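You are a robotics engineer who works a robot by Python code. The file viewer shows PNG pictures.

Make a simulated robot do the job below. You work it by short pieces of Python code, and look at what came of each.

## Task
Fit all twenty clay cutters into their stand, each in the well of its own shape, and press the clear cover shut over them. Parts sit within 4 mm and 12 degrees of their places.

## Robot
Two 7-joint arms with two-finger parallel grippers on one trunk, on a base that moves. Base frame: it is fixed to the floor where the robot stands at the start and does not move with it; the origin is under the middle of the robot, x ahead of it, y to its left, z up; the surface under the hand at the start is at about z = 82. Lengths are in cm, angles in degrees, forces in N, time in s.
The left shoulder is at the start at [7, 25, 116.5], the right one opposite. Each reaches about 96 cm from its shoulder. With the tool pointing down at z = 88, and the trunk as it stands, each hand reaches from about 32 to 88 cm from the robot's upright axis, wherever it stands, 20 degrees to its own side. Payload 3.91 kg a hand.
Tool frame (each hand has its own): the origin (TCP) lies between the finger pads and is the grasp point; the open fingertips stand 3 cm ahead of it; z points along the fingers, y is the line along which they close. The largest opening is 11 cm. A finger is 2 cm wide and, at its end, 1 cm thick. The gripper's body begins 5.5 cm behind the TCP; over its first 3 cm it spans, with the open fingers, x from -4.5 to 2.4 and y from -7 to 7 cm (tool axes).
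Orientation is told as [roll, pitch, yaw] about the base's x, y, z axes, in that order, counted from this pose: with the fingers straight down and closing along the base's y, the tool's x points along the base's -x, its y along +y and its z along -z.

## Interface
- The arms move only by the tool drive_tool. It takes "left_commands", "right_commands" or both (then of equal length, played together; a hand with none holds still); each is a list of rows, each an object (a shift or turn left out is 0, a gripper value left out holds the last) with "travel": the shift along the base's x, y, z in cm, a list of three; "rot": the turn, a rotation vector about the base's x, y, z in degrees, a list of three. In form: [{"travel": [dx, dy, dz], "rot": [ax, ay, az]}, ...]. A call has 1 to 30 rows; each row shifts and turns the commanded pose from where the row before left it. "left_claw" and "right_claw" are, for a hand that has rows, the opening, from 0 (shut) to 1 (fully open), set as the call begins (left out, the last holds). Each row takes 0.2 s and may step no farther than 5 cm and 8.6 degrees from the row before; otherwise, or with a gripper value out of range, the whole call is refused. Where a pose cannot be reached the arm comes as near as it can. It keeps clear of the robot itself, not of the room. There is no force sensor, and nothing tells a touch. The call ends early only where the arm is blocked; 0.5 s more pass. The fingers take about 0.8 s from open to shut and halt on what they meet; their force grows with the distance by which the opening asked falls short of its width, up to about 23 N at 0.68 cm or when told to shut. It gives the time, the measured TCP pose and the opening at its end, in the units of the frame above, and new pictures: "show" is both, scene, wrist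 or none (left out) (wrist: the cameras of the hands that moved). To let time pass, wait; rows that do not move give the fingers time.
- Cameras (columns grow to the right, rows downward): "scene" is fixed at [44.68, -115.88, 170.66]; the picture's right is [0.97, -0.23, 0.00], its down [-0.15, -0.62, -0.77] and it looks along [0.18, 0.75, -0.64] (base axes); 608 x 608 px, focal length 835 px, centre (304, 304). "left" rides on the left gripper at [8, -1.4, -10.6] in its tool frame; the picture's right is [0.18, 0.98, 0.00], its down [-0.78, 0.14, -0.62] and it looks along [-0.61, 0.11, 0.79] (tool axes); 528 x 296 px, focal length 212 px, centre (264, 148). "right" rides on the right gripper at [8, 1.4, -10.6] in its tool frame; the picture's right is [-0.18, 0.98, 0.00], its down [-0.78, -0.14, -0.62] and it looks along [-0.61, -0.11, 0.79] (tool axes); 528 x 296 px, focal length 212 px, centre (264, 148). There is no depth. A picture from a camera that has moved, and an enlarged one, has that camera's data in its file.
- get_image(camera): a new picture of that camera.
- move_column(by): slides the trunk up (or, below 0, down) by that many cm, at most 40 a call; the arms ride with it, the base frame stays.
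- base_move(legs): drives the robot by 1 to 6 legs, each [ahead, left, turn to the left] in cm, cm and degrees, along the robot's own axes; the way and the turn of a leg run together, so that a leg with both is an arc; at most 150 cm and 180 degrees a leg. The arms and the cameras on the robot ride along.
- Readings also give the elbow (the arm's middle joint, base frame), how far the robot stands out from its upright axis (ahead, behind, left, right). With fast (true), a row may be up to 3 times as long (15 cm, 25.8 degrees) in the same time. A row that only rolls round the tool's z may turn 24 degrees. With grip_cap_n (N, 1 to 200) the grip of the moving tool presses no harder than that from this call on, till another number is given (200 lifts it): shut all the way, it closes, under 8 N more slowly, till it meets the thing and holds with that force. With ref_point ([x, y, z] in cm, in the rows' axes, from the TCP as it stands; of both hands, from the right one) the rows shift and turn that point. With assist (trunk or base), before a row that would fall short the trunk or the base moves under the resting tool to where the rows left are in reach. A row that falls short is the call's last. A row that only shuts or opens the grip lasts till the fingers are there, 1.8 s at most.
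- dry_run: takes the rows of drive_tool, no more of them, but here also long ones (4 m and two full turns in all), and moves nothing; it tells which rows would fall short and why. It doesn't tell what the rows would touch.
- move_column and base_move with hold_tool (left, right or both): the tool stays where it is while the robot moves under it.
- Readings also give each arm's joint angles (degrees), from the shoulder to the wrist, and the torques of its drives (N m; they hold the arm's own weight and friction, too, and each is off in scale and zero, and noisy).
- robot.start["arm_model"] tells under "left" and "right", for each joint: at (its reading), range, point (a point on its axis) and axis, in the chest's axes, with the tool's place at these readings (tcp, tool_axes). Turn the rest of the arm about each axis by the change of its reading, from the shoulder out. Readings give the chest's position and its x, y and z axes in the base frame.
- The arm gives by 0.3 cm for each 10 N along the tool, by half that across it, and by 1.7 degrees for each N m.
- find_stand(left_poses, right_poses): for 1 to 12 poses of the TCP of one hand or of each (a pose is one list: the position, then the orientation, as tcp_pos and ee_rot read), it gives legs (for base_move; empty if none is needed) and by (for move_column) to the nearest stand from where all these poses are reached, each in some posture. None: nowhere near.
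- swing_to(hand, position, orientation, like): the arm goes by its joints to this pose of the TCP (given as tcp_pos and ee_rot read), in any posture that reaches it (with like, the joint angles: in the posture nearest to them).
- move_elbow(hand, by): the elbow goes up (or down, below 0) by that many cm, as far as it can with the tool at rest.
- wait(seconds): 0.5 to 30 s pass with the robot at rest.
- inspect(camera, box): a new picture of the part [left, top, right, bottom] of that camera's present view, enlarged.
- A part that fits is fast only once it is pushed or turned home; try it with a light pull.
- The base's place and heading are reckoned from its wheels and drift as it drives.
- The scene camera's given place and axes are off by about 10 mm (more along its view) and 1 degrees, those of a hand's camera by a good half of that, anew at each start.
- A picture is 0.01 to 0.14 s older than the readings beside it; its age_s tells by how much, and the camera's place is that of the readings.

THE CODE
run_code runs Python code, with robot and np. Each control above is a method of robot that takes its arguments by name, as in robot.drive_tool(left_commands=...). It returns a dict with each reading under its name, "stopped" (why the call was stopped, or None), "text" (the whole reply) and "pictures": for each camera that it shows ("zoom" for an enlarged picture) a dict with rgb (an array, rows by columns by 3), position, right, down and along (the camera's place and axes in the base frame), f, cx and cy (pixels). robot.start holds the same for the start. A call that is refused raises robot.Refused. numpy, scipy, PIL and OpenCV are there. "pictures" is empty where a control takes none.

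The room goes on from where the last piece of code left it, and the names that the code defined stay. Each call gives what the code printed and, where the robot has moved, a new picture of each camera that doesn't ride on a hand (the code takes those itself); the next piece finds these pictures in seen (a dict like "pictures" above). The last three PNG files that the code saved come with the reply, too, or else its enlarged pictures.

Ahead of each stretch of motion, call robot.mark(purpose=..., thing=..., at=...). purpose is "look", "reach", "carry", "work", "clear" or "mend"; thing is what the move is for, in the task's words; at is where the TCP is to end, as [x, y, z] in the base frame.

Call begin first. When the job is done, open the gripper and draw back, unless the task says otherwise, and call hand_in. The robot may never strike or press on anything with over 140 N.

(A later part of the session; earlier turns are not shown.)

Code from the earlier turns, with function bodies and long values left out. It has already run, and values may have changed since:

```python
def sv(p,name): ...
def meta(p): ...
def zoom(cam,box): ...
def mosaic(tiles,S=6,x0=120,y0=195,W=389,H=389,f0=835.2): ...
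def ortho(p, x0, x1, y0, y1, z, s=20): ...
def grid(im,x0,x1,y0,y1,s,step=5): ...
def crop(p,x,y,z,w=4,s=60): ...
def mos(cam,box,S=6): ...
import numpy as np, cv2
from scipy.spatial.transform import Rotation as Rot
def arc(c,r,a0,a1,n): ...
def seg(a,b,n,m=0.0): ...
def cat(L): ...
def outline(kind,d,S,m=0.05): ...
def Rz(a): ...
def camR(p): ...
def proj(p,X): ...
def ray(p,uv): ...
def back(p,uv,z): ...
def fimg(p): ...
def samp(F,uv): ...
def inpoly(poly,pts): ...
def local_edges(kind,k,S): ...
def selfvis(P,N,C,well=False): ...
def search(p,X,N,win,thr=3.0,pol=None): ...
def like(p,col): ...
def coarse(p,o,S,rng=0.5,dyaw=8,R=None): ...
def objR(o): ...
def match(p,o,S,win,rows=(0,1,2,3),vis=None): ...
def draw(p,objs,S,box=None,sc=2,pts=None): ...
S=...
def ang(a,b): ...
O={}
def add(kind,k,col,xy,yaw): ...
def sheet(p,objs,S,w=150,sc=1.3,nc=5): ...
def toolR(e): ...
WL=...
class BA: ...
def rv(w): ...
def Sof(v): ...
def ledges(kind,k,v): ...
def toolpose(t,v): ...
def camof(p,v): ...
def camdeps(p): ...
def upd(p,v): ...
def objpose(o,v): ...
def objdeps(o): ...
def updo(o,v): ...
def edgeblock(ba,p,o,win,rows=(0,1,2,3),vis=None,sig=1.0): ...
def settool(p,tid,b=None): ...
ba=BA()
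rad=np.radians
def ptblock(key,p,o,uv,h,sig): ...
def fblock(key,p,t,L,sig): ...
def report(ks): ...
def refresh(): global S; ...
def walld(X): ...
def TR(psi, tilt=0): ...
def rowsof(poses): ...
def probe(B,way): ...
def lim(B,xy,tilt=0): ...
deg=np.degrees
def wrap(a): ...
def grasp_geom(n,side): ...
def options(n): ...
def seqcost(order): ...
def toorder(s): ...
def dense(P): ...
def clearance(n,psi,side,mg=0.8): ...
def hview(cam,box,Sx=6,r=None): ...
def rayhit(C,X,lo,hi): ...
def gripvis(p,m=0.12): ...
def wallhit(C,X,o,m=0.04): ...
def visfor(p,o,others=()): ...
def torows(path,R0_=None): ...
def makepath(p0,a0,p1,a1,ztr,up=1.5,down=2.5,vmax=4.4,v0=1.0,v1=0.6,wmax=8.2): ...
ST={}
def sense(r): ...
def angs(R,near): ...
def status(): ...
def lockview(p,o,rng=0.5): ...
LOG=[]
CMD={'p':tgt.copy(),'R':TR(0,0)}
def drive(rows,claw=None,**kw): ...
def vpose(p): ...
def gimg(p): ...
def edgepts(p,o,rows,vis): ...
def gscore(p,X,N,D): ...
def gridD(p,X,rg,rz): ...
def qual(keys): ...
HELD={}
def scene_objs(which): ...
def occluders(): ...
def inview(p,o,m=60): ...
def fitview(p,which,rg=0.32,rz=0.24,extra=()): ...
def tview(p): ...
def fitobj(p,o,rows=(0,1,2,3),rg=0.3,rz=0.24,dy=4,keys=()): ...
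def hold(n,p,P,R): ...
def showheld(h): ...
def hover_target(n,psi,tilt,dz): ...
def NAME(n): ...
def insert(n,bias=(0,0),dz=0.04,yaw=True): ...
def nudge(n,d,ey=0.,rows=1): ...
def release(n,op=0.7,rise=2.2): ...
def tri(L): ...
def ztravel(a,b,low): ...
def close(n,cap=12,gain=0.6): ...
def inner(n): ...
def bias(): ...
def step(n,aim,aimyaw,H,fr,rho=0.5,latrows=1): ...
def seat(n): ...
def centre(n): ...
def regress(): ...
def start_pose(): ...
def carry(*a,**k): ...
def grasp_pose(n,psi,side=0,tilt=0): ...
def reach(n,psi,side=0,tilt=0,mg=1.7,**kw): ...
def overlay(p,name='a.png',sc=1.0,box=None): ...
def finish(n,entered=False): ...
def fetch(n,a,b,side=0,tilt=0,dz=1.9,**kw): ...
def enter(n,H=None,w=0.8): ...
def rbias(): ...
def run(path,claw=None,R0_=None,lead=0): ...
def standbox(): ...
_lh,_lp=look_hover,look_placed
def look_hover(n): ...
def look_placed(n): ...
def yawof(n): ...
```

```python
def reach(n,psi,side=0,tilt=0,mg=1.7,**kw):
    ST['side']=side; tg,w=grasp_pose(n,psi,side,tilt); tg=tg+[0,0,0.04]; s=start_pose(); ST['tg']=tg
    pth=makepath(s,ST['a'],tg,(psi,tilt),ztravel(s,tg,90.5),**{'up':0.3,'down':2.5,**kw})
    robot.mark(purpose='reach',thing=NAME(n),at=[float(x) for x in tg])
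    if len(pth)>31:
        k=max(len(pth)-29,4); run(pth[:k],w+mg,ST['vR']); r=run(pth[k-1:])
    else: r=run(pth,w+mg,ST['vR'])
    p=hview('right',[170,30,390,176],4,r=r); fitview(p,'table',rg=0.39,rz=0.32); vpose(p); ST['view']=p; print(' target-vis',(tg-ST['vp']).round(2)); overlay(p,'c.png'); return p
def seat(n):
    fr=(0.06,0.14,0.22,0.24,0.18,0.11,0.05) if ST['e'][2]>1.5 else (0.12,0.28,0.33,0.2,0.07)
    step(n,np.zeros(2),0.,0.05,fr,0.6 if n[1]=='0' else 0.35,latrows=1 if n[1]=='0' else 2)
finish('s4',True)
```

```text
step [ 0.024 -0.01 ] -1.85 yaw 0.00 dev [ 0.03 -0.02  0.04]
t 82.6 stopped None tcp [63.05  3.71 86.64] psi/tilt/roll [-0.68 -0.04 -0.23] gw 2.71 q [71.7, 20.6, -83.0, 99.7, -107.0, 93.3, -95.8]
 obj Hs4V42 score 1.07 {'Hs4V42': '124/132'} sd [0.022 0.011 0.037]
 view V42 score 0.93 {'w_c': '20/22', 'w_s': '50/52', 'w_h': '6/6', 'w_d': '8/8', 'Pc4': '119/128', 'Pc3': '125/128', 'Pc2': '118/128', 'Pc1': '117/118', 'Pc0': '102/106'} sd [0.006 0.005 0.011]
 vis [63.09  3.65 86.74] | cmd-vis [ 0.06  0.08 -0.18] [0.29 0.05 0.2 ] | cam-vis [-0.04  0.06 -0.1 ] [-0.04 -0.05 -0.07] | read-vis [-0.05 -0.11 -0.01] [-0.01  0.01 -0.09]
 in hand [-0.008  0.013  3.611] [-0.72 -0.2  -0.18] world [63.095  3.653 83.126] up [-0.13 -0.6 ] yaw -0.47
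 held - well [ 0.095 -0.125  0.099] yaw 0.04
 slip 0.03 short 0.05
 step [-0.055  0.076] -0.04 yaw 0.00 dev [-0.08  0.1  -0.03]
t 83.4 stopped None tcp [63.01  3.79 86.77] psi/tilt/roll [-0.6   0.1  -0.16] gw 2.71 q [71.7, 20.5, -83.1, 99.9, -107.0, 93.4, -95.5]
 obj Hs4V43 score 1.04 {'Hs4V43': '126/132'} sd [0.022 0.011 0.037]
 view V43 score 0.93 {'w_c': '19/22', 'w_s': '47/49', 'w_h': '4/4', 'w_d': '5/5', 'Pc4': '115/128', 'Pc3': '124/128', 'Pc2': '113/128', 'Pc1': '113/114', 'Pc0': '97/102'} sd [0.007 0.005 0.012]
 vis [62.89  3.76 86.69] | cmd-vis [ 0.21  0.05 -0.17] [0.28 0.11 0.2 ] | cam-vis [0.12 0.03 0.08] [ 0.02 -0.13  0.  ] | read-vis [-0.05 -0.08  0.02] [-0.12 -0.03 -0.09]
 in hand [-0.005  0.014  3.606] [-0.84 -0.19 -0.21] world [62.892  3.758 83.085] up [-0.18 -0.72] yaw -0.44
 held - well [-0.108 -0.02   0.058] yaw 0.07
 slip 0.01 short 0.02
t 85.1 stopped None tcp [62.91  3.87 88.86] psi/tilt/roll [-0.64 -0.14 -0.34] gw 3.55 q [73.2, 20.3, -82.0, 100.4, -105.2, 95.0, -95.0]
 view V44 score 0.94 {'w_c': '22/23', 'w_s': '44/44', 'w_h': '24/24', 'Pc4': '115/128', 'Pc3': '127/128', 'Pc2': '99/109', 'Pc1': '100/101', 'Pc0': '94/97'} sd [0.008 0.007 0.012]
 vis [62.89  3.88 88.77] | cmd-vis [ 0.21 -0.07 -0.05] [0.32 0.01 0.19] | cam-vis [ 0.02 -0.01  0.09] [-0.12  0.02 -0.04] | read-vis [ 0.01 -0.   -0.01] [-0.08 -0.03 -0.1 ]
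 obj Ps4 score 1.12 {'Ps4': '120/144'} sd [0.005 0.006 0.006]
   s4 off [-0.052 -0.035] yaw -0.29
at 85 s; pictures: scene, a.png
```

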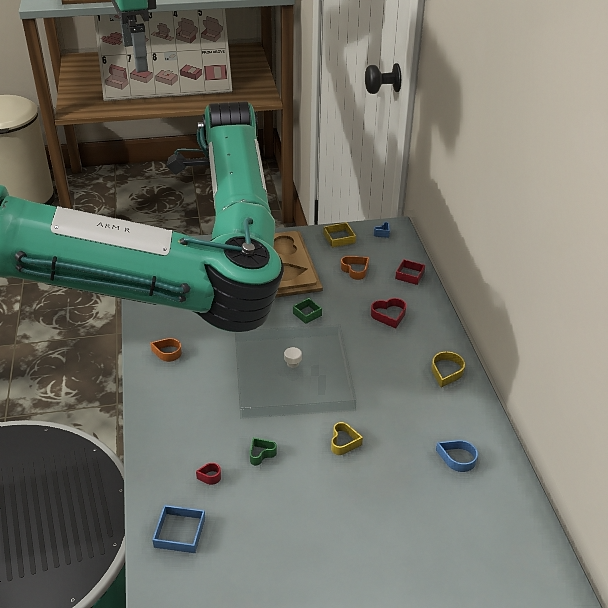

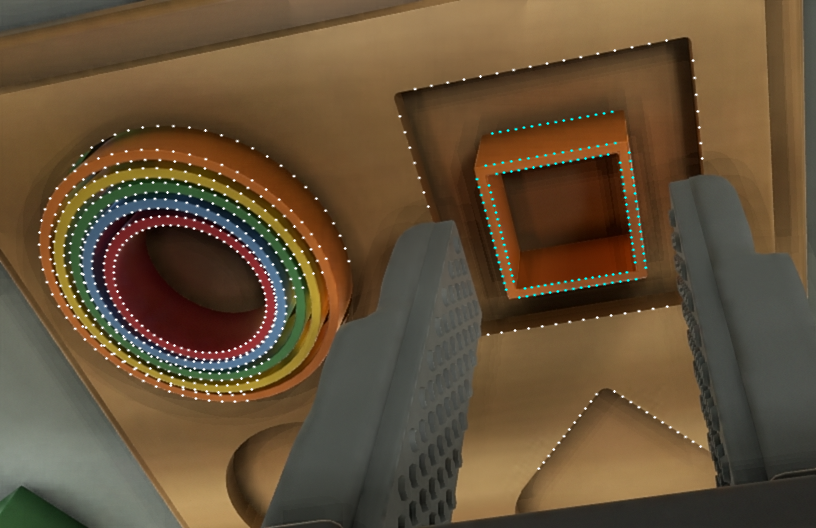

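```python
def finish(n,entered=False):
    if not entered:
        enter(n)
        if ST['slip']>0.08 or ST['short']>0.22: print('STOP after enter'); return False
        if n[1]=='0' and np.linalg.norm(ST['e'][:2])>0.13:
            step(n,np.zeros(2),0.,0.72,(0.5,0.5),0.5,2)
            if np.linalg.norm(ST['e'][:2])>0.12: print('STOP above well'); return False
    seat(n)
    if ST['slip']>0.08 or ST['short']>0.22: print('STOP after seat'); return False
    if n[1]!='0' and (np.linalg.norm(ST['e'][:2])>(0.14 if n[1]=='1' else 0.18) or abs(ST['ey'])>1.2 or ST['e'][2]>0.22):
        centre(n)
        if np.linalg.norm(ST['e'][:2])>0.2: print('STOP after centre'); return False
    release(n); look_placed(n); return True
fetch('s3',yawof('s3'),0)
```

```text
t 87.5 stopped None tcp [ 71.24 -13.88  85.78] psi/tilt/roll [25.31 -0.01  0.21] gw 5.14 q [72.4, 40.5, -82.3, 97.3, -103.6, 87.7, -143.1]
 view V45 score 0.67 {'o_s3': '133/171'} sd [0.016 0.009 0.03 ]
 vis [ 71.27 -13.87  85.77] | cmd-vis [ 0.21  0.02 -0.08] [-0.01  0.05  0.07] | cam-vis [-0.03 -0.01  0.01] [ 0.02  0.02 -0.04] | read-vis [-0.05  0.06  0.06] [-0.03  0.09 -0.05]
 target-vis [0.05 0.04 0.06]
t 88.7 stopped None tcp [ 71.29 -13.92  85.81] psi/tilt/roll [25.29  0.02 -0.04] gw 3.35 q [72.4, 40.4, -82.4, 97.4, -103.8, 87.8, -143.0]
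 expected width 3.38 corr [0. 0. 0.]
 obj Hs3V46 score 0.93 {'Hs3V46': '110/132'} sd [0.023 0.011 0.039]
 in hand [-0.065 -0.005  3.778] [-0.74  0.12 -0.52] world [ 71.35  -13.896  82.036] up [ 0.31 -0.43] yaw 25.72
t 92.1 stopped None tcp [63.08  3.65 88.78] psi/tilt/roll [-0.89  0.25  0.21] gw 3.32 q [72.6, 20.7, -81.6, 100.8, -106.0, 94.6, -95.0]
 obj Hs3V47 score 1.02 {'Hs3V47': '107/134'} sd [0.021 0.01  0.035]
 view V47 score 0.90 {'w_c': '20/23', 'w_s': '29/29', 'w_h': '23/23', 'Pc4': '116/128', 'Pc3': '127/128', 'Pc2': '102/112', 'Pc1': '101/103', 'Pc0': '93/99', 'Ps4': '48/62'} sd [0.007 0.006 0.011]
 vis [62.98  3.7  88.75] | cmd-vis [ 0.07  0.05 -0.19] [-0.    0.18  0.05] | cam-vis [ 0.1  -0.04  0.03] [ 0.01 -0.04 -0.05] | read-vis [-0.07 -0.05  0.02] [-0.1   0.01 -0.06]
 in hand [-0.069  0.009  3.787] [-0.03  0.08 -0.21] world [63.066  3.716 84.966] up [-0.13 -0.03] yaw -0.72
 held - well [ 0.066 -0.063  1.939] yaw -0.21
 held - inner [ 0.118 -0.027] yaw 0.08
at 92 s; pictures: scene, a.png
```

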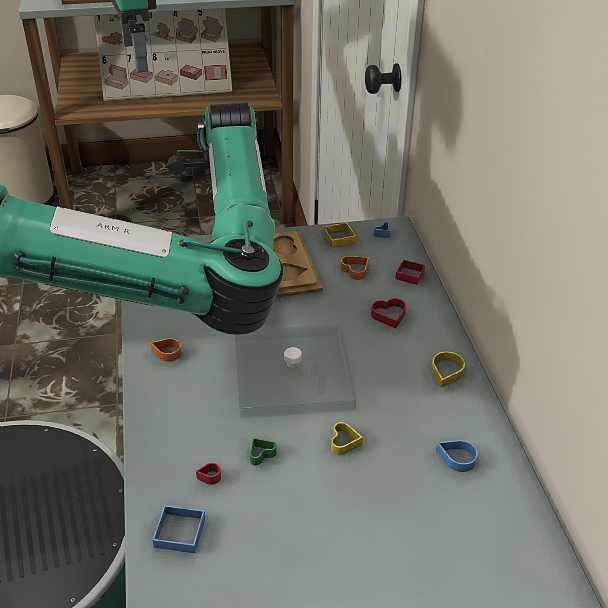

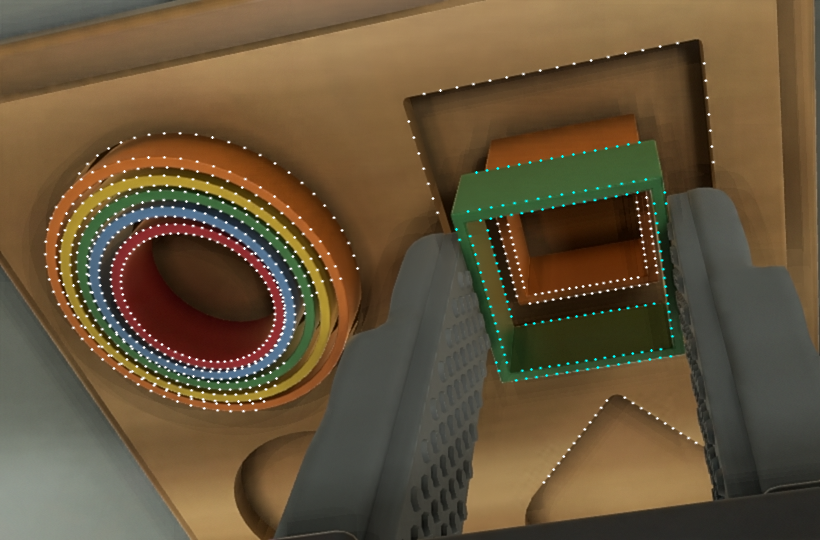

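```python
finish('s3')
```

```text
step [-0.085  0.017] -0.81 yaw 0.00 dev [-0.07  0.06 -0.04]
t 93.4 stopped None tcp [62.75  3.78 87.84] psi/tilt/roll [-0.89  0.25  0.23] gw 3.32 q [72.0, 20.8, -82.2, 100.7, -106.7, 93.9, -95.0]
 obj Hs3V48 score 1.00 {'Hs3V48': '101/138'} sd [0.023 0.01  0.036]
 view V48 score 0.91 {'w_c': '18/19', 'w_s': '26/26', 'w_h': '16/16', 'Pc4': '117/128', 'Pc3': '120/124', 'Pc2': '98/106', 'Pc1': '97/99', 'Pc0': '89/93', 'Ps4': '54/66'} sd [0.007 0.005 0.011]
 vis [62.78  3.68 87.94] | cmd-vis [ 0.19  0.08 -0.18] [-0.09  0.15  0.07] | cam-vis [-0.03  0.1  -0.1 ] [-0.06 -0.07 -0.03] | read-vis [ 0.03 -0.03  0.04] [-0.18 -0.02 -0.04]
 in hand [-0.067  0.015  3.739] [-0.1  -0.59 -0.27] world [62.86   3.711 84.202] up [-0.77 -0.19] yaw -0.69
 held - well [-0.141 -0.067  1.176] yaw -0.18
 slip 0.05 short 0.08
 step [0.116 0.014] -1.1 yaw 0.00 dev [ 0.04  0.08 -0.04]
t 94.5 stopped None tcp [62.9   3.78 86.84] psi/tilt/roll [-0.9   0.16  0.16] gw 3.32 q [71.3, 20.5, -82.8, 100.0, -107.6, 93.1, -95.3]
 obj Hs3V49 score 0.95 {'Hs3V49': '110/121'} sd [0.019 0.014 0.03 ]
 view V49 score 0.93 {'w_c': '19/20', 'w_s': '37/37', 'w_h': '6/6', 'w_d': '2/2', 'Pc4': '116/128', 'Pc3': '125/128', 'Pc2': '105/117', 'Pc1': '103/104', 'Pc0': '94/96', 'Ps4': '27/126'} sd [0.006 0.005 0.011]
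 vis [62.95  3.82 86.81] | cmd-vis [ 0.13 -0.04 -0.15] [0.01 0.17 0.05] | cam-vis [-0.05 -0.03  0.03] [-0.02  0.04 -0.05] | read-vis [ 0.06  0.03 -0.07] [-0.08  0.   -0.06]
 in hand [-0.036  0.005  3.699] [-0.15 -0.12 -0.22] world [63.001  3.833 83.108] up [-0.33 -0.14] yaw -0.71
 held - well [0.001 0.055 0.081] yaw -0.20
 slip 0.04 short 0.03
t 96.5 stopped None tcp [62.96  3.89 89.04] psi/tilt/roll [-0.86 -0.03 -0.06] gw 4.12 q [73.0, 20.4, -81.6, 100.5, -105.5, 94.9, -94.9]
 view V50 score 0.93 {'w_c': '24/25', 'w_s': '46/46', 'w_h': '27/27', 'Pc4': '112/125', 'Pc3': '115/116', 'Pc2': '90/101', 'Pc1': '96/97', 'Pc0': '93/94'} sd [0.008 0.007 0.012]
 vis [63.    3.86 88.92] | cmd-vis [ 0.09 -0.08 -0.07] [ 0.13 -0.03  0.07] | cam-vis [-0.04  0.03  0.12] [-0.12  0.03  0.  ] | read-vis [-0.03  0.01 -0.03] [-0.06  0.   -0.04]
 obj Ps3 score 1.18 {'Ps3': '123/144'} sd [0.005 0.006 0.005]
 obj Ps4 score 1.26 {'Ps4': '111/128'} sd [0.005 0.006 0.006]
   s3 off [0.032 0.038] yaw -0.22
   s4 off [-0.023 -0.032] yaw -0.23
at 97 s; pictures: scene, a.png
```

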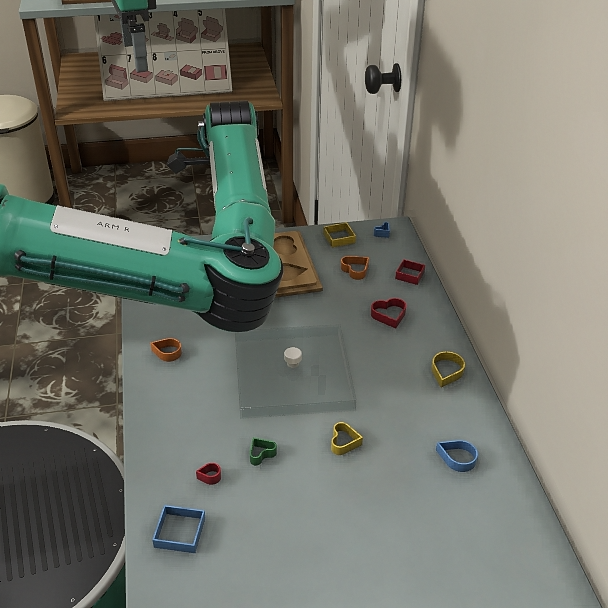

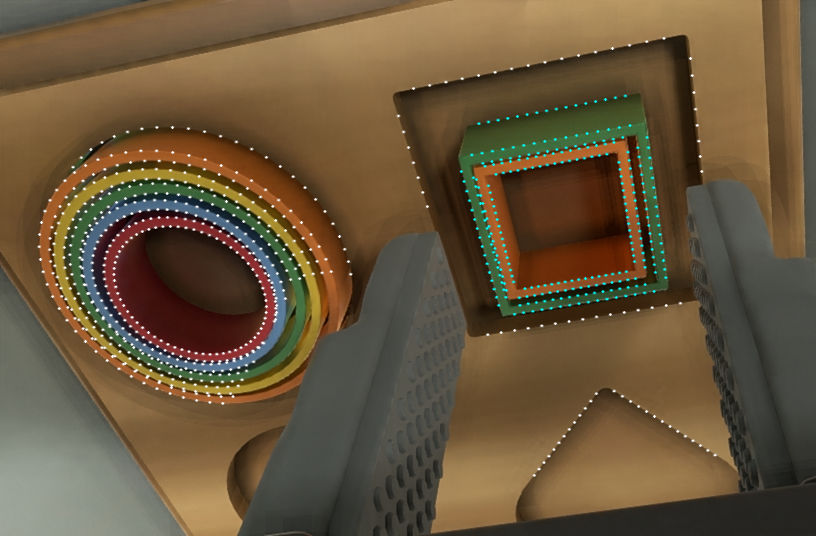

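```python
def regress2(show=True):
    Y=[];X=[]
    for a,b in zip(LOG[:-1],LOG[1:]):
        d=b[1]-a[1]
        if np.linalg.norm(d)>2.5 or np.linalg.norm(d)<1e-6 or a[3][0]<58 or a[3][0]>76 or a[3][1]<-9: continue
        act=b[3]-a[3]; dev=a[1]-a[3]-np.array([.14,-.03,-.15])
        if show: print(b[0],d.round(2),act.round(2),(act-d).round(2),'dev',dev.round(2))
        for i in (0,1): Y.append(act[i]); X.append([d[i],dev[i],np.tanh(d[i]/0.02)])
    Y=np.array(Y);X=np.array(X)
    for cols in ([0],[0,1],[0,1,2]):
        c=np.linalg.lstsq(X[:,cols],Y,rcond=None)[0]; r_=Y-X[:,cols]@c; print(cols,c.round(2),(r_.std()*np.sqrt(np.diag(np.linalg.inv(X[:,cols].T@X[:,cols])))).round(2),r_.std().round(3))
regress2()
```

```text
V6 [ 0.05  0.07 -1.77] [ 0.08  0.26 -1.77] [0.03 0.18 0.  ] dev [-0.04  0.02  0.  ]
V7 [-0.02 -0.17  0.  ] [ 0.   -0.22  0.02] [ 0.02 -0.05  0.02] dev [-0.07 -0.16  0.  ]
V8 [0.  0.  2.2] [-0.03 -0.05  2.23] [-0.03 -0.05  0.03] dev [-0.09 -0.11 -0.01]
V12 [ 0.02  0.06 -0.12] [-0.01 -0.01 -0.03] [-0.03 -0.07  0.09] dev [-0.04  0.05 -0.02]
V14 [0.06 0.16 0.  ] [ 0.1   0.23 -0.11] [ 0.04  0.07 -0.11] dev [ 0.02  0.13 -0.06]
V15 [-0.01 -0.04 -0.5 ] [-0.04 -0.09 -0.41] [-0.03 -0.05  0.09] dev [-0.02  0.05  0.05]
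V16 [ 0.    0.   -1.12] [ 0.03  0.17 -1.18] [ 0.03  0.17 -0.06] dev [ 0.01  0.1  -0.04]
V17 [ 0.  -0.1  0. ] [ 0.05 -0.13 -0.01] [ 0.05 -0.03 -0.01] dev [-0.01 -0.07  0.03]
V18 [0.  0.  2.2] [ 0.05 -0.08  2.26] [ 0.05 -0.08  0.06] dev [-0.06 -0.04  0.04]
V22 [-0.01 -0.06 -0.63] [-0.02 -0.11 -0.58] [-0.01 -0.05  0.05] dev [-0.04 -0.1   0.12]
V23 [-0.06 -0.02 -1.1 ] [-0.17 -0.08 -0.99] [-0.11 -0.05  0.12] dev [-0.04 -0.04  0.07]
V24 [ 0.07  0.14 -0.09] [ 0.1   0.12 -0.11] [ 0.04 -0.02 -0.02] dev [ 0.08  0.01 -0.05]
V25 [0.  0.  2.2] [-0.07  0.02  2.25] [-0.07  0.02  0.05] dev [ 0.04  0.03 -0.04]
V29 [-0.05 -0.03 -0.68] [-0.05 -0.12 -0.59] [-0.01 -0.09  0.09] dev [-0.07 -0.03  0.14]
V30 [ 0.05  0.04 -1.09] [ 0.01  0.12 -1.03] [-0.05  0.08  0.06] dev [-0.06  0.07  0.05]
V31 [0.  0.  2.2] [-0.05  0.15  2.15] [-0.05  0.15 -0.05] dev [-0.02 -0.01 -0.01]
V35 [-0.04 -0.11 -1.11] [-0.12 -0.36 -1.05] [-0.08 -0.25  0.06] dev [-0.05 -0.17  0.07]
V36 [ 0.09  0.13 -0.09] [ 0.07  0.11 -0.11] [-0.01 -0.02 -0.01] dev [0.03 0.07 0.  ]
V37 [ 0.02  0.03 -0.68] [ 0.02  0.14 -0.66] [0.   0.12 0.02] dev [0.04 0.1  0.02]
V38 [0.  0.  2.2] [-0.04 -0.14  2.3 ] [-0.04 -0.14  0.1 ] dev [ 0.04 -0.02  0.  ]
V42 [ 0.02 -0.01 -1.85] [ 0.14 -0.14 -1.78] [ 0.11 -0.13  0.07] dev [ 0.04 -0.02  0.04]
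V43 [-0.06  0.08 -0.04] [-0.2   0.1  -0.05] [-0.15  0.03 -0.01] dev [-0.08  0.11 -0.03]
V44 [0.  0.  2.2] [-0.    0.13  2.08] [-0.    0.13 -0.12] dev [ 0.07  0.08 -0.02]
V48 [-0.08  0.02 -0.81] [-0.2  -0.02 -0.81] [-0.12 -0.03 -0.  ] dev [-0.07  0.08 -0.04]
V49 [ 0.12  0.01 -1.1 ] [ 0.17  0.14 -1.13] [ 0.06  0.12 -0.03] dev [ 0.05  0.11 -0.03]
V50 [0.  0.  2.2] [0.05 0.04 2.12] [ 0.05  0.04 -0.08] dev [-0.01 -0.01 -0.  ]
[0] [1.59] [0.18] 0.076
[0, 1] [1.11 0.65] [0.21 0.18] 0.069
[0, 1, 2] [0.63 0.58 0.05] [0.32 0.18 0.03] 0.067
at 97 s; pictures: none, as the robot has not moved
```

```python
def step(n,aim,aimyaw,H,fr,rho=0.5,latrows=1):
    e=ST['e']; dev=(CMD['p']-ST['vp'])-bias(); c=0.9*np.r_[np.asarray(aim)-e[:2]-(1-rho)*dev[:2],0]; ey=aimyaw-ST['ey']; h=HELD[n]
    if abs(ey)<0.25: ey=0.
    arm=h['pos']-ST['vp']; c-=Rz(rad(ey))@arm-arm; D=e[2]-H+0.7*dev[2]
    rows=[{'travel':[float(c[0]/latrows*(i<latrows)),float(c[1]/latrows*(i<latrows)),float(-D*f)],'rot':[0,0,float(ey/latrows*(i<latrows))]} for i,f in enumerate(fr)]
    robot.mark(purpose='carry',thing=NAME(n),at=[float(x) for x in ST['vp']+c-[0,0,e[2]]])
    print(' step',c[:2].round(3),round(-D,2),'yaw %.2f'%ey,'dev',dev.round(2)); r=drive(rows); ST['a']=(ST['a'][0]+ey,ST['a'][1]); status()
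    q0=ba.v[h['id']].copy(); look_hover(n); dq=ba.v[HELD[n]['id']]-q0; ST['slip']=max(np.abs(dq[:3]).max(),np.abs(dq[3:5]).max()*3); ST['short']=ST['e'][2]-H
    print(' slip %.2f short %.2f'%(ST['slip'],ST['short']))
def enter(n,H=None,w=0.8):
    io,iy=inner(n); step(n,io*w,iy*w,H or (0.78 if n[1]=='0' else 1.1),(0.08,0.22,0.3,0.27,0.13) if n[1]=='0' else (0.1,0.25,0.35,0.3),rho=0.55)
def seat(n):
    fr=(0.06,0.14,0.22,0.24,0.18,0.11,0.05) if ST['e'][2]>1.5 else (0.12,0.28,0.33,0.2,0.07)
    step(n,np.zeros(2),0.,0.05,fr,0.55 if n[1]=='0' else 0.25,latrows=1 if n[1]=='0' else 2)
def wallgap(P,R):
    a=np.linspace(0,6.3,24)
    parts={'bbox':[(x,y,z) for x in(-4.5,2.4) for y in(-7,7) for z in(-5.5,-8.5)],'body':[(x,y,z) for x in(-2.5,2.5) for y in(-6,6) for z in(-5.5,-11)]+[(-4.6,y,z) for y in(-2.3,2.3) for z in(-6,-12)],
           'wrist':[(r*np.cos(t),r*np.sin(t),z) for t in a for r,z in((4.6,-11),(6.5,-19))],'cam':[(8+x,1.4+y,-10.6+z) for x in(-2.5,2.5) for y in(-2.5,2.5) for z in(-3,1)]}
    return {k:round(float(1.0-walld(np.array(v)@R.T+P).max()),1) for k,v in parts.items()}
for n,psi,side in (('s2',yawof('s2'),0),('h4',-21.7,-1),('d0',18.7,0),('s1',5.3,0)):
    for ti in (0,10,15,20):
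        tg,w=grasp_pose(n,psi,side,ti); P=[(ST['vp'],ST['vR']),(tg+[0,0,5],TR(psi,ti)),(tg,TR(psi,ti))]
        print(n,ti,tg.round(2),wallgap(tg,TR(psi,ti)),robot.dry_run(right_commands=rowsof(P))['text'][:110])
```

```text
s2 0 [91.06 -7.71 85.79] {'bbox': -2.0, 'body': 0.2, 'wrist': -0.8, 'cam': 8.0} every row is in reach
s2 10 [90.72 -7.44 85.9 ] {'bbox': -0.8, 'body': 1.4, 'wrist': 2.3, 'cam': 9.6} every row is in reach
s2 15 [90.53 -7.3  85.91] {'bbox': -0.2, 'body': 2.0, 'wrist': 3.9, 'cam': 10.4} every row is in reach
s2 20 [90.34 -7.15 85.91] {'bbox': 0.5, 'body': 2.6, 'wrist': 5.1, 'cam': 11.2} every row is in reach
h4 0 [90.88  5.52 85.79] {'bbox': 0.2, 'body': 1.6, 'wrist': 0.2, 'cam': 10.7} right hand would fall short: row 1, 2 (row 1: the arm is stretched; short by 0.6 cm and 0.0 degrees; no clear 
h4 10 [90.47  5.68 85.9 ] {'bbox': 1.6, 'body': 3.0, 'wrist': 3.8, 'cam': 12.6} every row is in reach
h4 15 [90.25  5.77 85.91] {'bbox': 2.3, 'body': 3.8, 'wrist': 5.5, 'cam': 13.5} every row is in reach
h4 20 [90.03  5.86 85.91] {'bbox': 3.1, 'body': 4.6, 'wrist': 6.8, 'cam': 14.3} every row is in reach
d0 0 [ 88.82 -31.2   85.79] {'bbox': -0.4, 'body': 1.3, 'wrist': -0.1, 'cam': 11.1} right hand would fall short: row 1, 2 (row 1: joint 7 at its end (1 is at the shoulder); short by 1.0 cm and 1
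d0 10 [ 88.4  -31.34  85.9 ] {'bbox': 1.0, 'body': 2.7, 'wrist': 3.5, 'cam': 13.0} every row is in reach
d0 15 [ 88.18 -31.42  85.91] {'bbox': 1.7, 'body': 3.5, 'wrist': 5.2, 'cam': 13.9} every row is in reach
d0 20 [ 87.95 -31.5   85.91] {'bbox': 2.5, 'body': 4.3, 'wrist': 6.4, 'cam': 14.7} every row is in reach
s1 0 [82.16  5.76 85.79] {'bbox': 9.8, 'body': 10.5, 'wrist': 8.9, 'cam': 20.6} every row is in reach
s1 10 [81.72  5.72 85.9 ] {'bbox': 11.3, 'body': 12.0, 'wrist': 12.7, 'cam': 22.6} every row is in reach
s1 15 [81.48  5.7  85.91] {'bbox': 12.1, 'body': 12.8, 'wrist': 14.4, 'cam': 23.6} every row is in reach
s1 20 [81.24  5.67 85.91] {'bbox': 12.9, 'body': 13.7, 'wrist': 15.7, 'cam': 24.5} every row is in reach
at 97 s; pictures: scene
```

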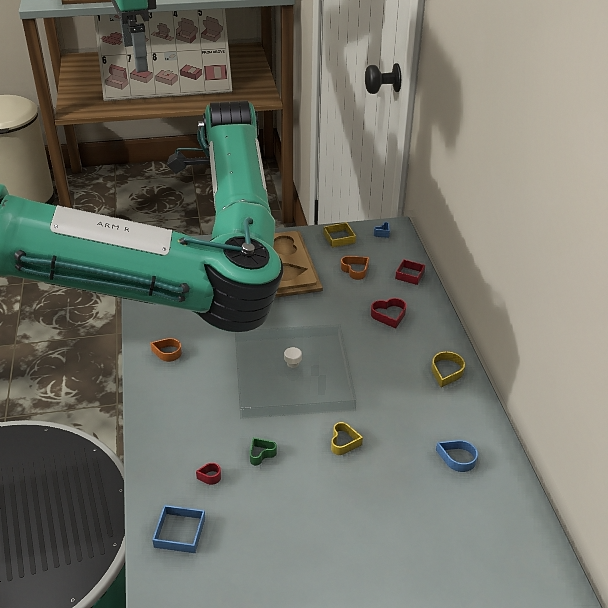

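```python
_run=run
def run(path,*a,**k):
    g=min(min(v for kk,v in wallgap(p_,TR(a_,b_)).items() if kk!='bbox') for p_,a_,b_ in path); assert g>1.5,g
    return _run(path,*a,**k)
ST['dbg']=True
p=reach('s2',yawof('s2'),0,18,mg=1.5)
```

```text
t 99.3 stopped None tcp [90.52 -7.2  85.92] psi/tilt/roll [-37.88  18.22  -0.11] gw 5.51 q [77.5, 14.4, -84.7, 54.1, -119.3, 82.8, -94.4]
 view V51 score 0.79 {'o_s2': '127/166'} sd [0.017 0.016 0.024]
 vis [90.45 -7.24 85.89] | cmd-vis [ 0.11  0.02 -0.08] [0.34 0.1  0.09] | cam-vis [0.06 0.04 0.03] [-0.   -0.01  0.02] | read-vis [ 0.04  0.04 -0.09] [-0.05  0.06  0.03]
 target-vis [-0.04  0.03  0.06]
at 99 s; pictures: scene, c.png
```

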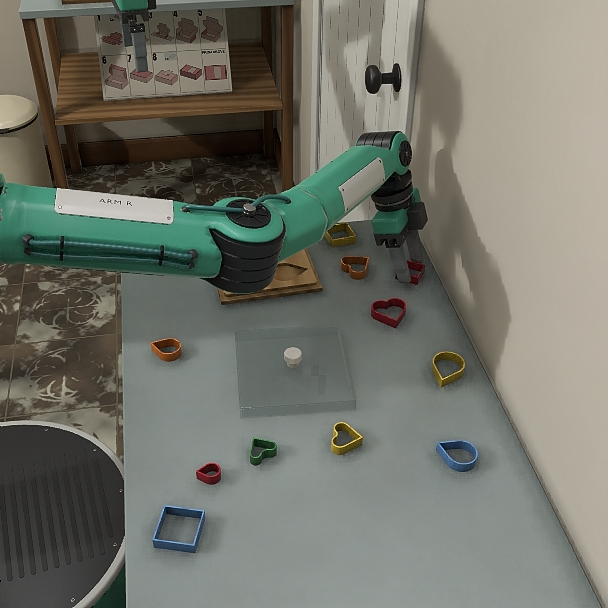

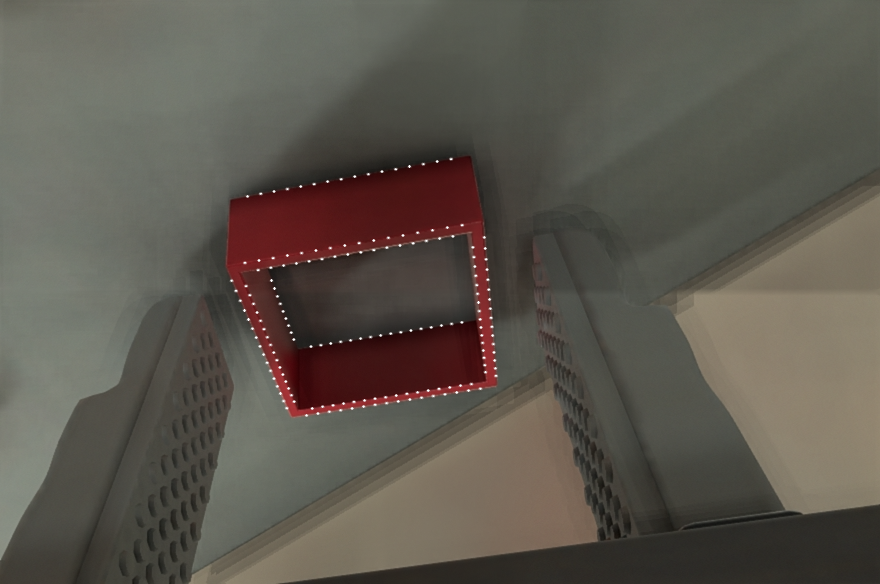

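```python
def bring(n,b,tilt=0,dz=1.88,**kw):
    close(n); assert abs(ST['gw']-grasp_geom(n,ST['side'])[1])<0.2
    carry(n,b,tilt,dz=dz,**kw); look_hover(n); io,iy=inner(n); print(' held - inner',(ST['e'][:2]-io).round(3),'yaw %.2f'%(ST['ey']-iy))
def fetch(n,a,b,side=0,tilt=0,**kw):
    reach(n,a,side,tilt); assert np.abs(ST['tg']-ST['vp']).max()<0.45
    bring(n,b,tilt,**kw)
bring('s2',0,18); ST['dbg']=False
```

```text
t 100.5 stopped None tcp [90.29 -7.18 85.92] psi/tilt/roll [-37.99  17.97  -0.07] gw 3.94 q [76.6, 14.5, -82.8, 54.4, -120.8, 83.5, -94.7]
 expected width 3.98 corr [0. 0. 0.]
 obj Hs2V52 score 1.03 {'Hs2V52': '116/136'} sd [0.023 0.01  0.04 ]
 view V52 score 0.00 {} sd [0.12 0.12 0.12]
 in hand [0.384 0.006 3.988] [ 0.02 -0.05 -0.06] world [90.97  -7.716 82.01 ] up [ 0.15 -0.12] yaw -38.02
t 104.2 stopped None tcp [62.38  3.86 88.9 ] psi/tilt/roll [-0.7  17.73 -0.25] gw 3.94 q [74.6, 20.9, -88.1, 109.9, -122.6, 93.1, -85.7]
 obj Hs2V53 score 1.07 {'Hs2V53': '121/131'} sd [0.021 0.009 0.037]
 view V53 score 0.89 {'w_c': '21/26', 'w_s': '33/35', 'w_h': '63/63', 'w_d': '13/14', 'Pc4': '116/128', 'Pc3': '126/128', 'Pc2': '116/126', 'Pc1': '111/114', 'Pc0': '104/109', 'Ps4': '39/57', 'Ps3': '44/56'} sd [0.006 0.005 0.008]
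 vis [62.32  3.85 88.81] | cmd-vis [-0.03 -0.06 -0.14] [ 0.3  -0.12  0.29] | cam-vis [0.06 0.01 0.09] [-0.03  0.   -0.06] | read-vis [ 0.02  0.03 -0.01] [0.03 0.03 0.08]
 in hand [0.408 0.012 3.952] [-0.17 -0.05 -0.03] world [63.14   3.838 84.926] up [ 0.43 -0.05] yaw -0.64
 held - well [0.14 0.06 1.9 ] yaw -0.12
 held - inner [0.108 0.022] yaw 0.10
at 104 s; pictures: scene, b.png, a.png
```

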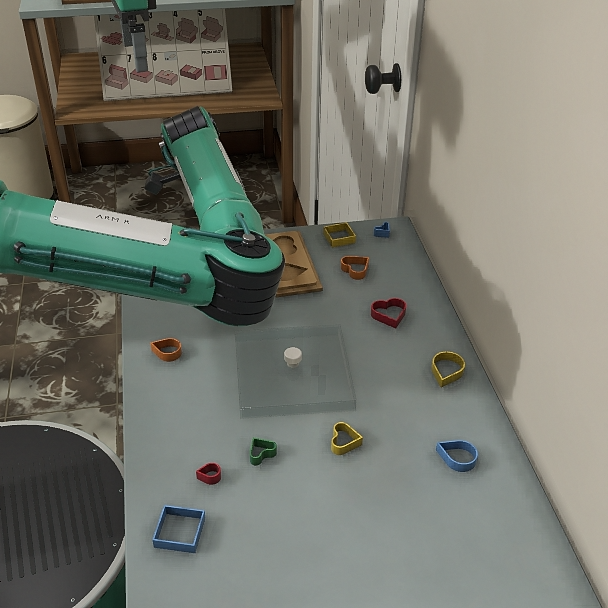

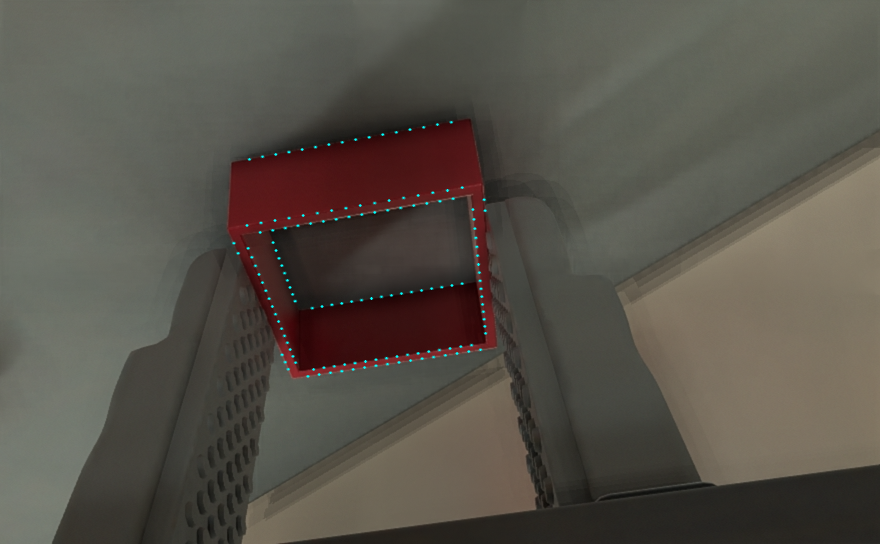

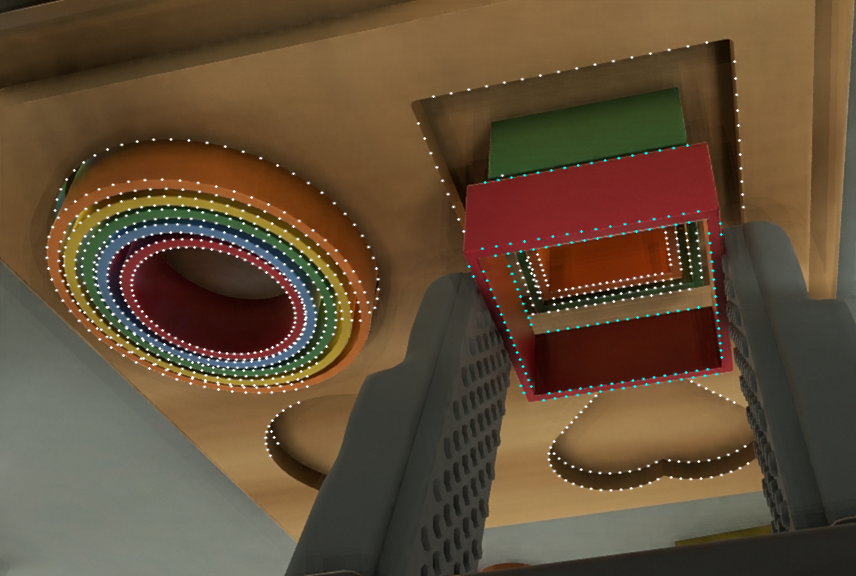

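```python
finish('s2')
```

```text
step [-0.041 -0.011] -0.8 yaw 0.00 dev [-0.15 -0.04  0.  ]
t 105.4 stopped None tcp [62.17  3.84 88.12] psi/tilt/roll [-0.65 17.77 -0.3 ] gw 3.94 q [74.0, 21.1, -88.7, 110.0, -123.4, 92.6, -85.4]
 obj Hs2V54 score 1.03 {'Hs2V54': '120/130'} sd [0.02  0.009 0.036]
 view V54 score 0.88 {'w_c': '21/26', 'w_s': '28/28', 'w_h': '64/65', 'w_d': '5/5', 'Pc4': '115/128', 'Pc3': '125/128', 'Pc2': '96/109', 'Pc1': '100/101', 'Pc0': '89/98', 'Ps4': '54/81', 'Ps3': '48/75'} sd [0.006 0.005 0.008]
 vis [62.17  3.75 88.  ] | cmd-vis [ 0.09  0.03 -0.13] [ 0.35 -0.12  0.28] | cam-vis [-0.    0.08  0.12] [-0.02 -0.04 -0.02] | read-vis [-0.    0.06  0.05] [0.08 0.03 0.07]
 in hand [0.438 0.015 3.915] [-0.34  0.3  -0.09] world [62.948  3.74  84.142] up [ 0.78 -0.14] yaw -0.52
 held - well [-0.052 -0.038  1.116] yaw -0.01
 slip 0.04 short 0.02
 step [0.072 0.005] -1.07 yaw 0.00 dev [-0.04  0.04  0.01]
t 106.6 stopped None tcp [62.24  3.88 87.04] psi/tilt/roll [-0.65 17.69 -0.21] gw 3.94 q [73.4, 21.0, -89.3, 109.5, -124.2, 91.8, -85.4]
 obj Hs2V55 score 1.02 {'Hs2V55': '110/120'} sd [0.021 0.009 0.036]
 view V55 score 0.89 {'w_c': '20/25', 'w_s': '26/26', 'w_h': '36/36', 'Pc4': '114/128', 'Pc3': '120/122', 'Pc2': '94/104', 'Pc1': '95/96', 'Pc0': '87/92', 'Ps4': '94/128', 'Ps3': '75/108'} sd [0.006 0.004 0.008]
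 vis [62.2   3.81 87.09] | cmd-vis [ 0.13 -0.02 -0.29] [ 0.33 -0.08  0.24] | cam-vis [ 0.04  0.07 -0.05] [ 0.05  0.08 -0.05] | read-vis [-0.06  0.   -0.05] [0.07 0.07 0.03]
 in hand [0.431 0.002 3.919] [0.02 0.21 0.1 ] world [62.982  3.787 83.229] up [0.66 0.12] yaw -0.77
 held - well [-0.018  0.008  0.203] yaw -0.26
 slip 0.02 short 0.15
t 108.3 stopped None tcp [62.26  3.93 89.01] psi/tilt/roll [-0.57 17.97 -0.14] gw 4.74 q [74.9, 21.1, -88.2, 110.2, -122.6, 93.0, -85.4]
 view V56 score 0.92 {'w_c': '21/26', 'w_s': '44/44', 'w_h': '87/87', 'Pc4': '119/128', 'Pc3': '126/128', 'Pc2': '105/116', 'Pc1': '105/110', 'Pc0': '99/105'} sd [0.007 0.006 0.009]
 vis [62.29  3.88 88.98] | cmd-vis [ 0.04 -0.09  0.02] [0.16 0.1  0.21] | cam-vis [-0.03  0.06  0.03] [-0.06 -0.02 -0.01] | read-vis [-0.02  0.01 -0.  ] [-0.01  0.05 -0.07]
 obj Ps2 score 1.19 {'Ps2': '119/144'} sd [0.006 0.006 0.004]
 obj Ps3 score 1.27 {'Ps3': '101/128'} sd [0.006 0.006 0.005]
 obj Ps4 score 1.27 {'Ps4': '106/128'} sd [0.006 0.006 0.006]
   s2 off [0.027 0.044] yaw -0.09
   s3 off [0.039 0.04 ] yaw -0.22
   s4 off [-0.015 -0.034] yaw -0.28
at 108 s; pictures: scene, a.png
```

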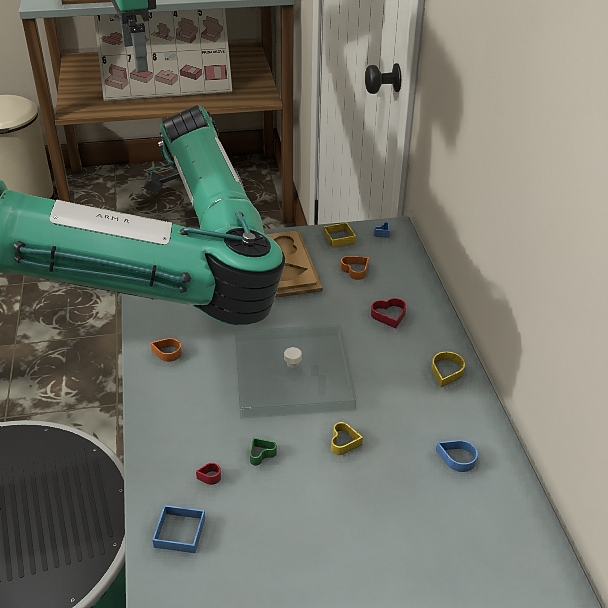

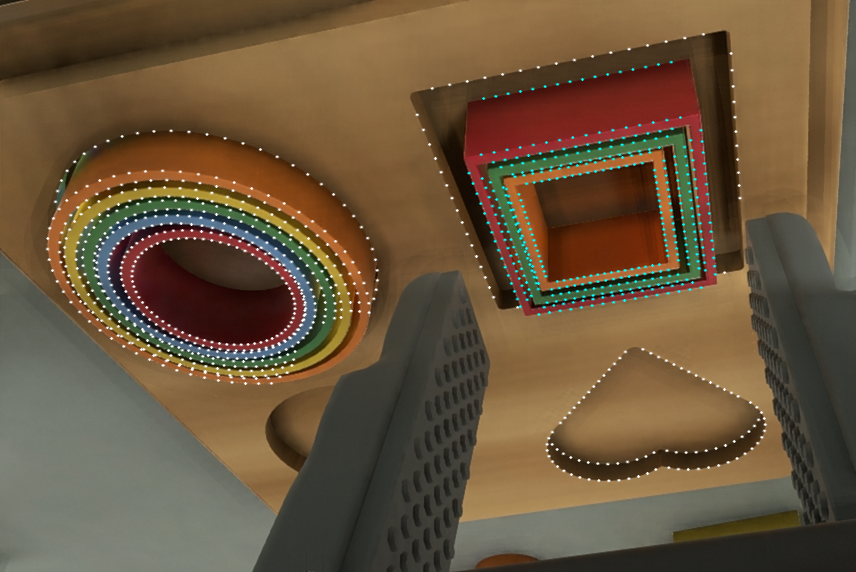

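```python
fetch('s1',yawof('s1'),0)
```

```text
t 110.8 stopped None tcp [82.33  5.59 85.85] psi/tilt/roll [5.28 0.23 0.05] gw 6.25 q [77.3, 6.7, -83.4, 54.9, -103.4, 86.3, -131.4]
 view V57 score 0.86 {'o_s1': '162/174'} sd [0.011 0.009 0.022]
 vis [82.19  5.68 85.81] | cmd-vis [ 0.09  0.06 -0.11] [0.15 0.29 0.04] | cam-vis [ 0.14 -0.09  0.04] [ 0.   -0.    0.01] | read-vis [ 0.06 -0.01  0.09] [0.04 0.13 0.03]
 target-vis [-0.03  0.08  0.02]
t 112.3 stopped None tcp [82.31  5.74 85.9 ] psi/tilt/roll [ 5.27  0.05 -0.18] gw 4.52 q [77.3, 6.5, -83.5, 54.6, -103.3, 86.6, -131.6]
 expected width 4.58 corr [0. 0. 0.]
 obj Hs1V58 score 1.13 {'Hs1V58': '139/153'} sd [0.017 0.009 0.028]
 view V58 score 0.00 {} sd [0.12 0.12 0.12]
 in hand [0.061 0.013 3.697] [-0.07 -0.14 -0.09] world [82.253  5.733 82.204] up [0.02 0.16] yaw 5.30
t 115.6 stopped None tcp [63.07  3.82 88.55] psi/tilt/roll [-0.25  0.21  0.16] gw 4.52 q [73.9, 20.8, -83.3, 100.4, -105.0, 93.3, -95.5]
 obj Hs1V59 score 1.09 {'Hs1V59': '140/151'} sd [0.016 0.009 0.026]
 view V59 score 0.84 {'w_c': '22/23', 'w_s': '36/37', 'w_h': '25/25', 'Pc4': '114/119', 'Pc3': '104/106', 'Pc2': '91/99', 'Pc1': '95/95', 'Pc0': '91/94', 'Ps4': '64/104', 'Ps3': '67/93', 'Ps2': '82/88'} sd [0.007 0.005 0.009]
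 vis [63.11  3.75 88.55] | cmd-vis [ 0.08  0.03 -0.08] [ 0.03  0.2  -0.15] | cam-vis [-0.04  0.08 -0.01] [-0.01 -0.05 -0.01] | read-vis [-0.12 -0.03 -0.05] [-0.07  0.06 -0.06]
 in hand [0.059 0.017 3.699] [-0.09 -0.25 -0.06] world [63.064  3.775 84.853] up [-0.19 -0.21] yaw -0.24
 held - well [ 0.064 -0.003  1.826] yaw 0.27
 held - inner [ 0.036 -0.047] yaw 0.36
at 116 s; pictures: scene, a.png
```

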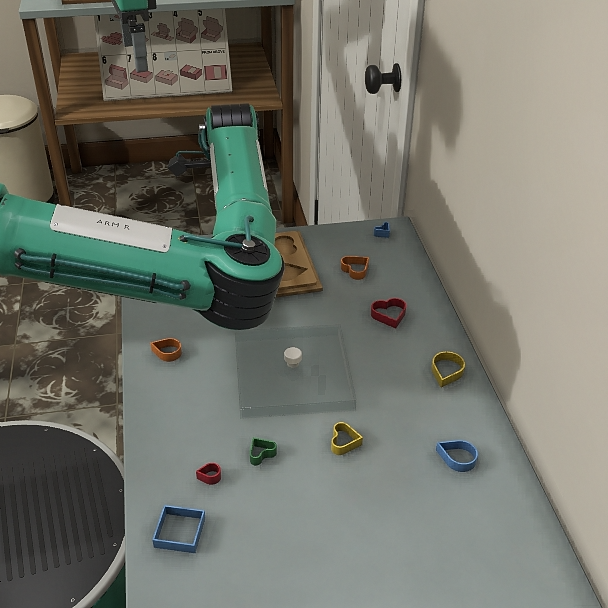

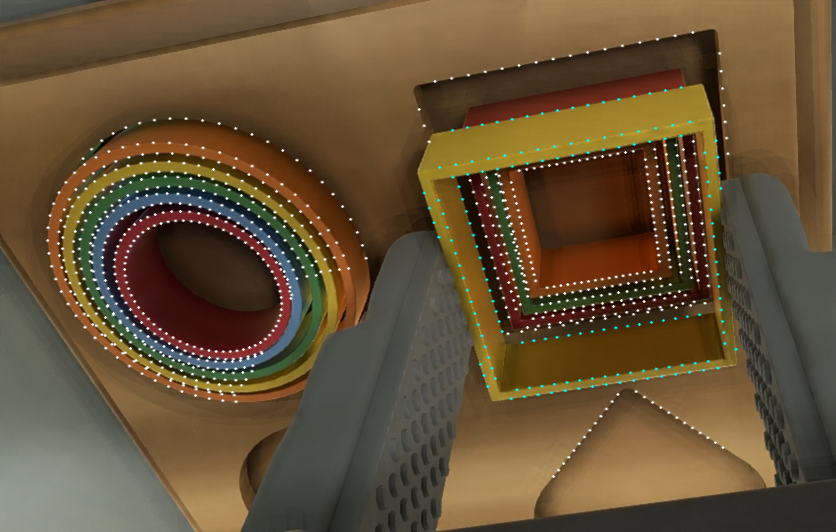

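```python
finish('s1')
```

```text
step [-0.026  0.017] -0.76 yaw -0.34 dev [-0.03  0.04  0.05]
t 116.7 stopped None tcp [63.18  3.99 87.91] psi/tilt/roll [-0.74  0.18  0.01] gw 4.52 q [73.4, 20.5, -83.6, 100.0, -105.5, 92.9, -95.1]
 obj Hs1V60 score 1.04 {'Hs1V60': '117/151'} sd [0.016 0.011 0.027]
 view V60 score 0.85 {'w_c': '19/20', 'w_s': '20/20', 'w_h': '18/18', 'Pc4': '111/121', 'Pc3': '110/110', 'Pc2': '88/98', 'Pc1': '92/94', 'Pc0': '89/92', 'Ps4': '95/128', 'Ps3': '56/112', 'Ps2': '62/90'} sd [0.006 0.004 0.01 ]
 vis [63.12  3.88 87.87] | cmd-vis [ 0.05 -0.09 -0.16] [ 0.09  0.11 -0.01] | cam-vis [0.06 0.1  0.05] [-0.09 -0.1  -0.01] | read-vis [ 0.06  0.04 -0.02] [-0.1  -0.03 -0.17]
 in hand [ 0.056 -0.006  3.699] [ 0.58 -0.34  0.26] world [63.07   3.886 84.17 ] up [-0.17  0.52] yaw -1.05
 held - well [0.07  0.107 1.143] yaw -0.54
 slip 0.03 short 0.04
 step [-0.024 -0.049] -1.08 yaw 0.54 dev [-0.06 -0.07 -0.03]
t 117.9 stopped None tcp [63.18  3.95 86.8 ] psi/tilt/roll [-0.25  0.08 -0.03] gw 4.52 q [72.7, 20.6, -84.3, 99.5, -106.3, 92.0, -95.9]
 obj Hs1V61 score 1.11 {'Hs1V61': '112/141'} sd [0.016 0.014 0.025]
 view V61 score 0.92 {'w_c': '20/22', 'w_s': '20/22', 'w_h': '8/8', 'Pc4': '107/121', 'Pc3': '110/110', 'Pc2': '89/98', 'Pc1': '91/92', 'Pc0': '84/88', 'Ps4': '102/128', 'Ps3': '110/128', 'Ps2': '59/128'} sd [0.005 0.003 0.009]
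 vis [63.14  3.81 86.78] | cmd-vis [ 0.01 -0.07 -0.15] [0.17 0.08 0.05] | cam-vis [0.04 0.14 0.02] [-0.05 -0.04  0.  ] | read-vis [-0.1  -0.08  0.17] [-0.12  0.04 -0.05]
 in hand [0.054 0.001 3.706] [ 0.34 -0.28  0.14] world [63.085  3.814 83.078] up [-0.09  0.37] yaw -0.45
 held - well [0.085 0.036 0.052] yaw 0.06
 slip 0.01 short 0.00
t 119.5 stopped None tcp [62.95  4.02 89.04] psi/tilt/roll [-0.31  0.06 -0.1 ] gw 5.23 q [74.3, 20.6, -83.2, 100.6, -104.5, 93.7, -95.1]
 view V62 score 0.92 {'w_c': '20/22', 'w_s': '29/46', 'w_h': '28/28', 'Pc4': '96/102', 'Pc3': '98/99', 'Pc2': '85/96', 'Pc1': '94/94', 'Pc0': '84/89'} sd [0.009 0.008 0.013]
 vis [63.01  3.88 89.02] | cmd-vis [ 0.13 -0.14 -0.19] [ 0.12 -0.01  0.07] | cam-vis [-0.06  0.13  0.02] [-0.18 -0.11 -0.04] | read-vis [-0.02 -0.14  0.02] [-0.17 -0.05 -0.03]
 obj Ps1 score 1.23 {'Ps1': '117/144'} sd [0.005 0.007 0.003]
 obj Ps2 score 1.21 {'Ps2': '118/126'} sd [0.005 0.006 0.004]
 obj Ps3 score 1.27 {'Ps3': '97/128'} sd [0.005 0.006 0.005]
 obj Ps4 score 1.26 {'Ps4': '116/128'} sd [0.005 0.006 0.006]
   s1 off [0.09  0.069] yaw 0.20
   s2 off [0.054 0.059] yaw -0.18
   s3 off [0.042 0.057] yaw -0.25
   s4 off [-0.015 -0.02 ] yaw -0.17
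at 120 s; pictures: scene, a.png
```

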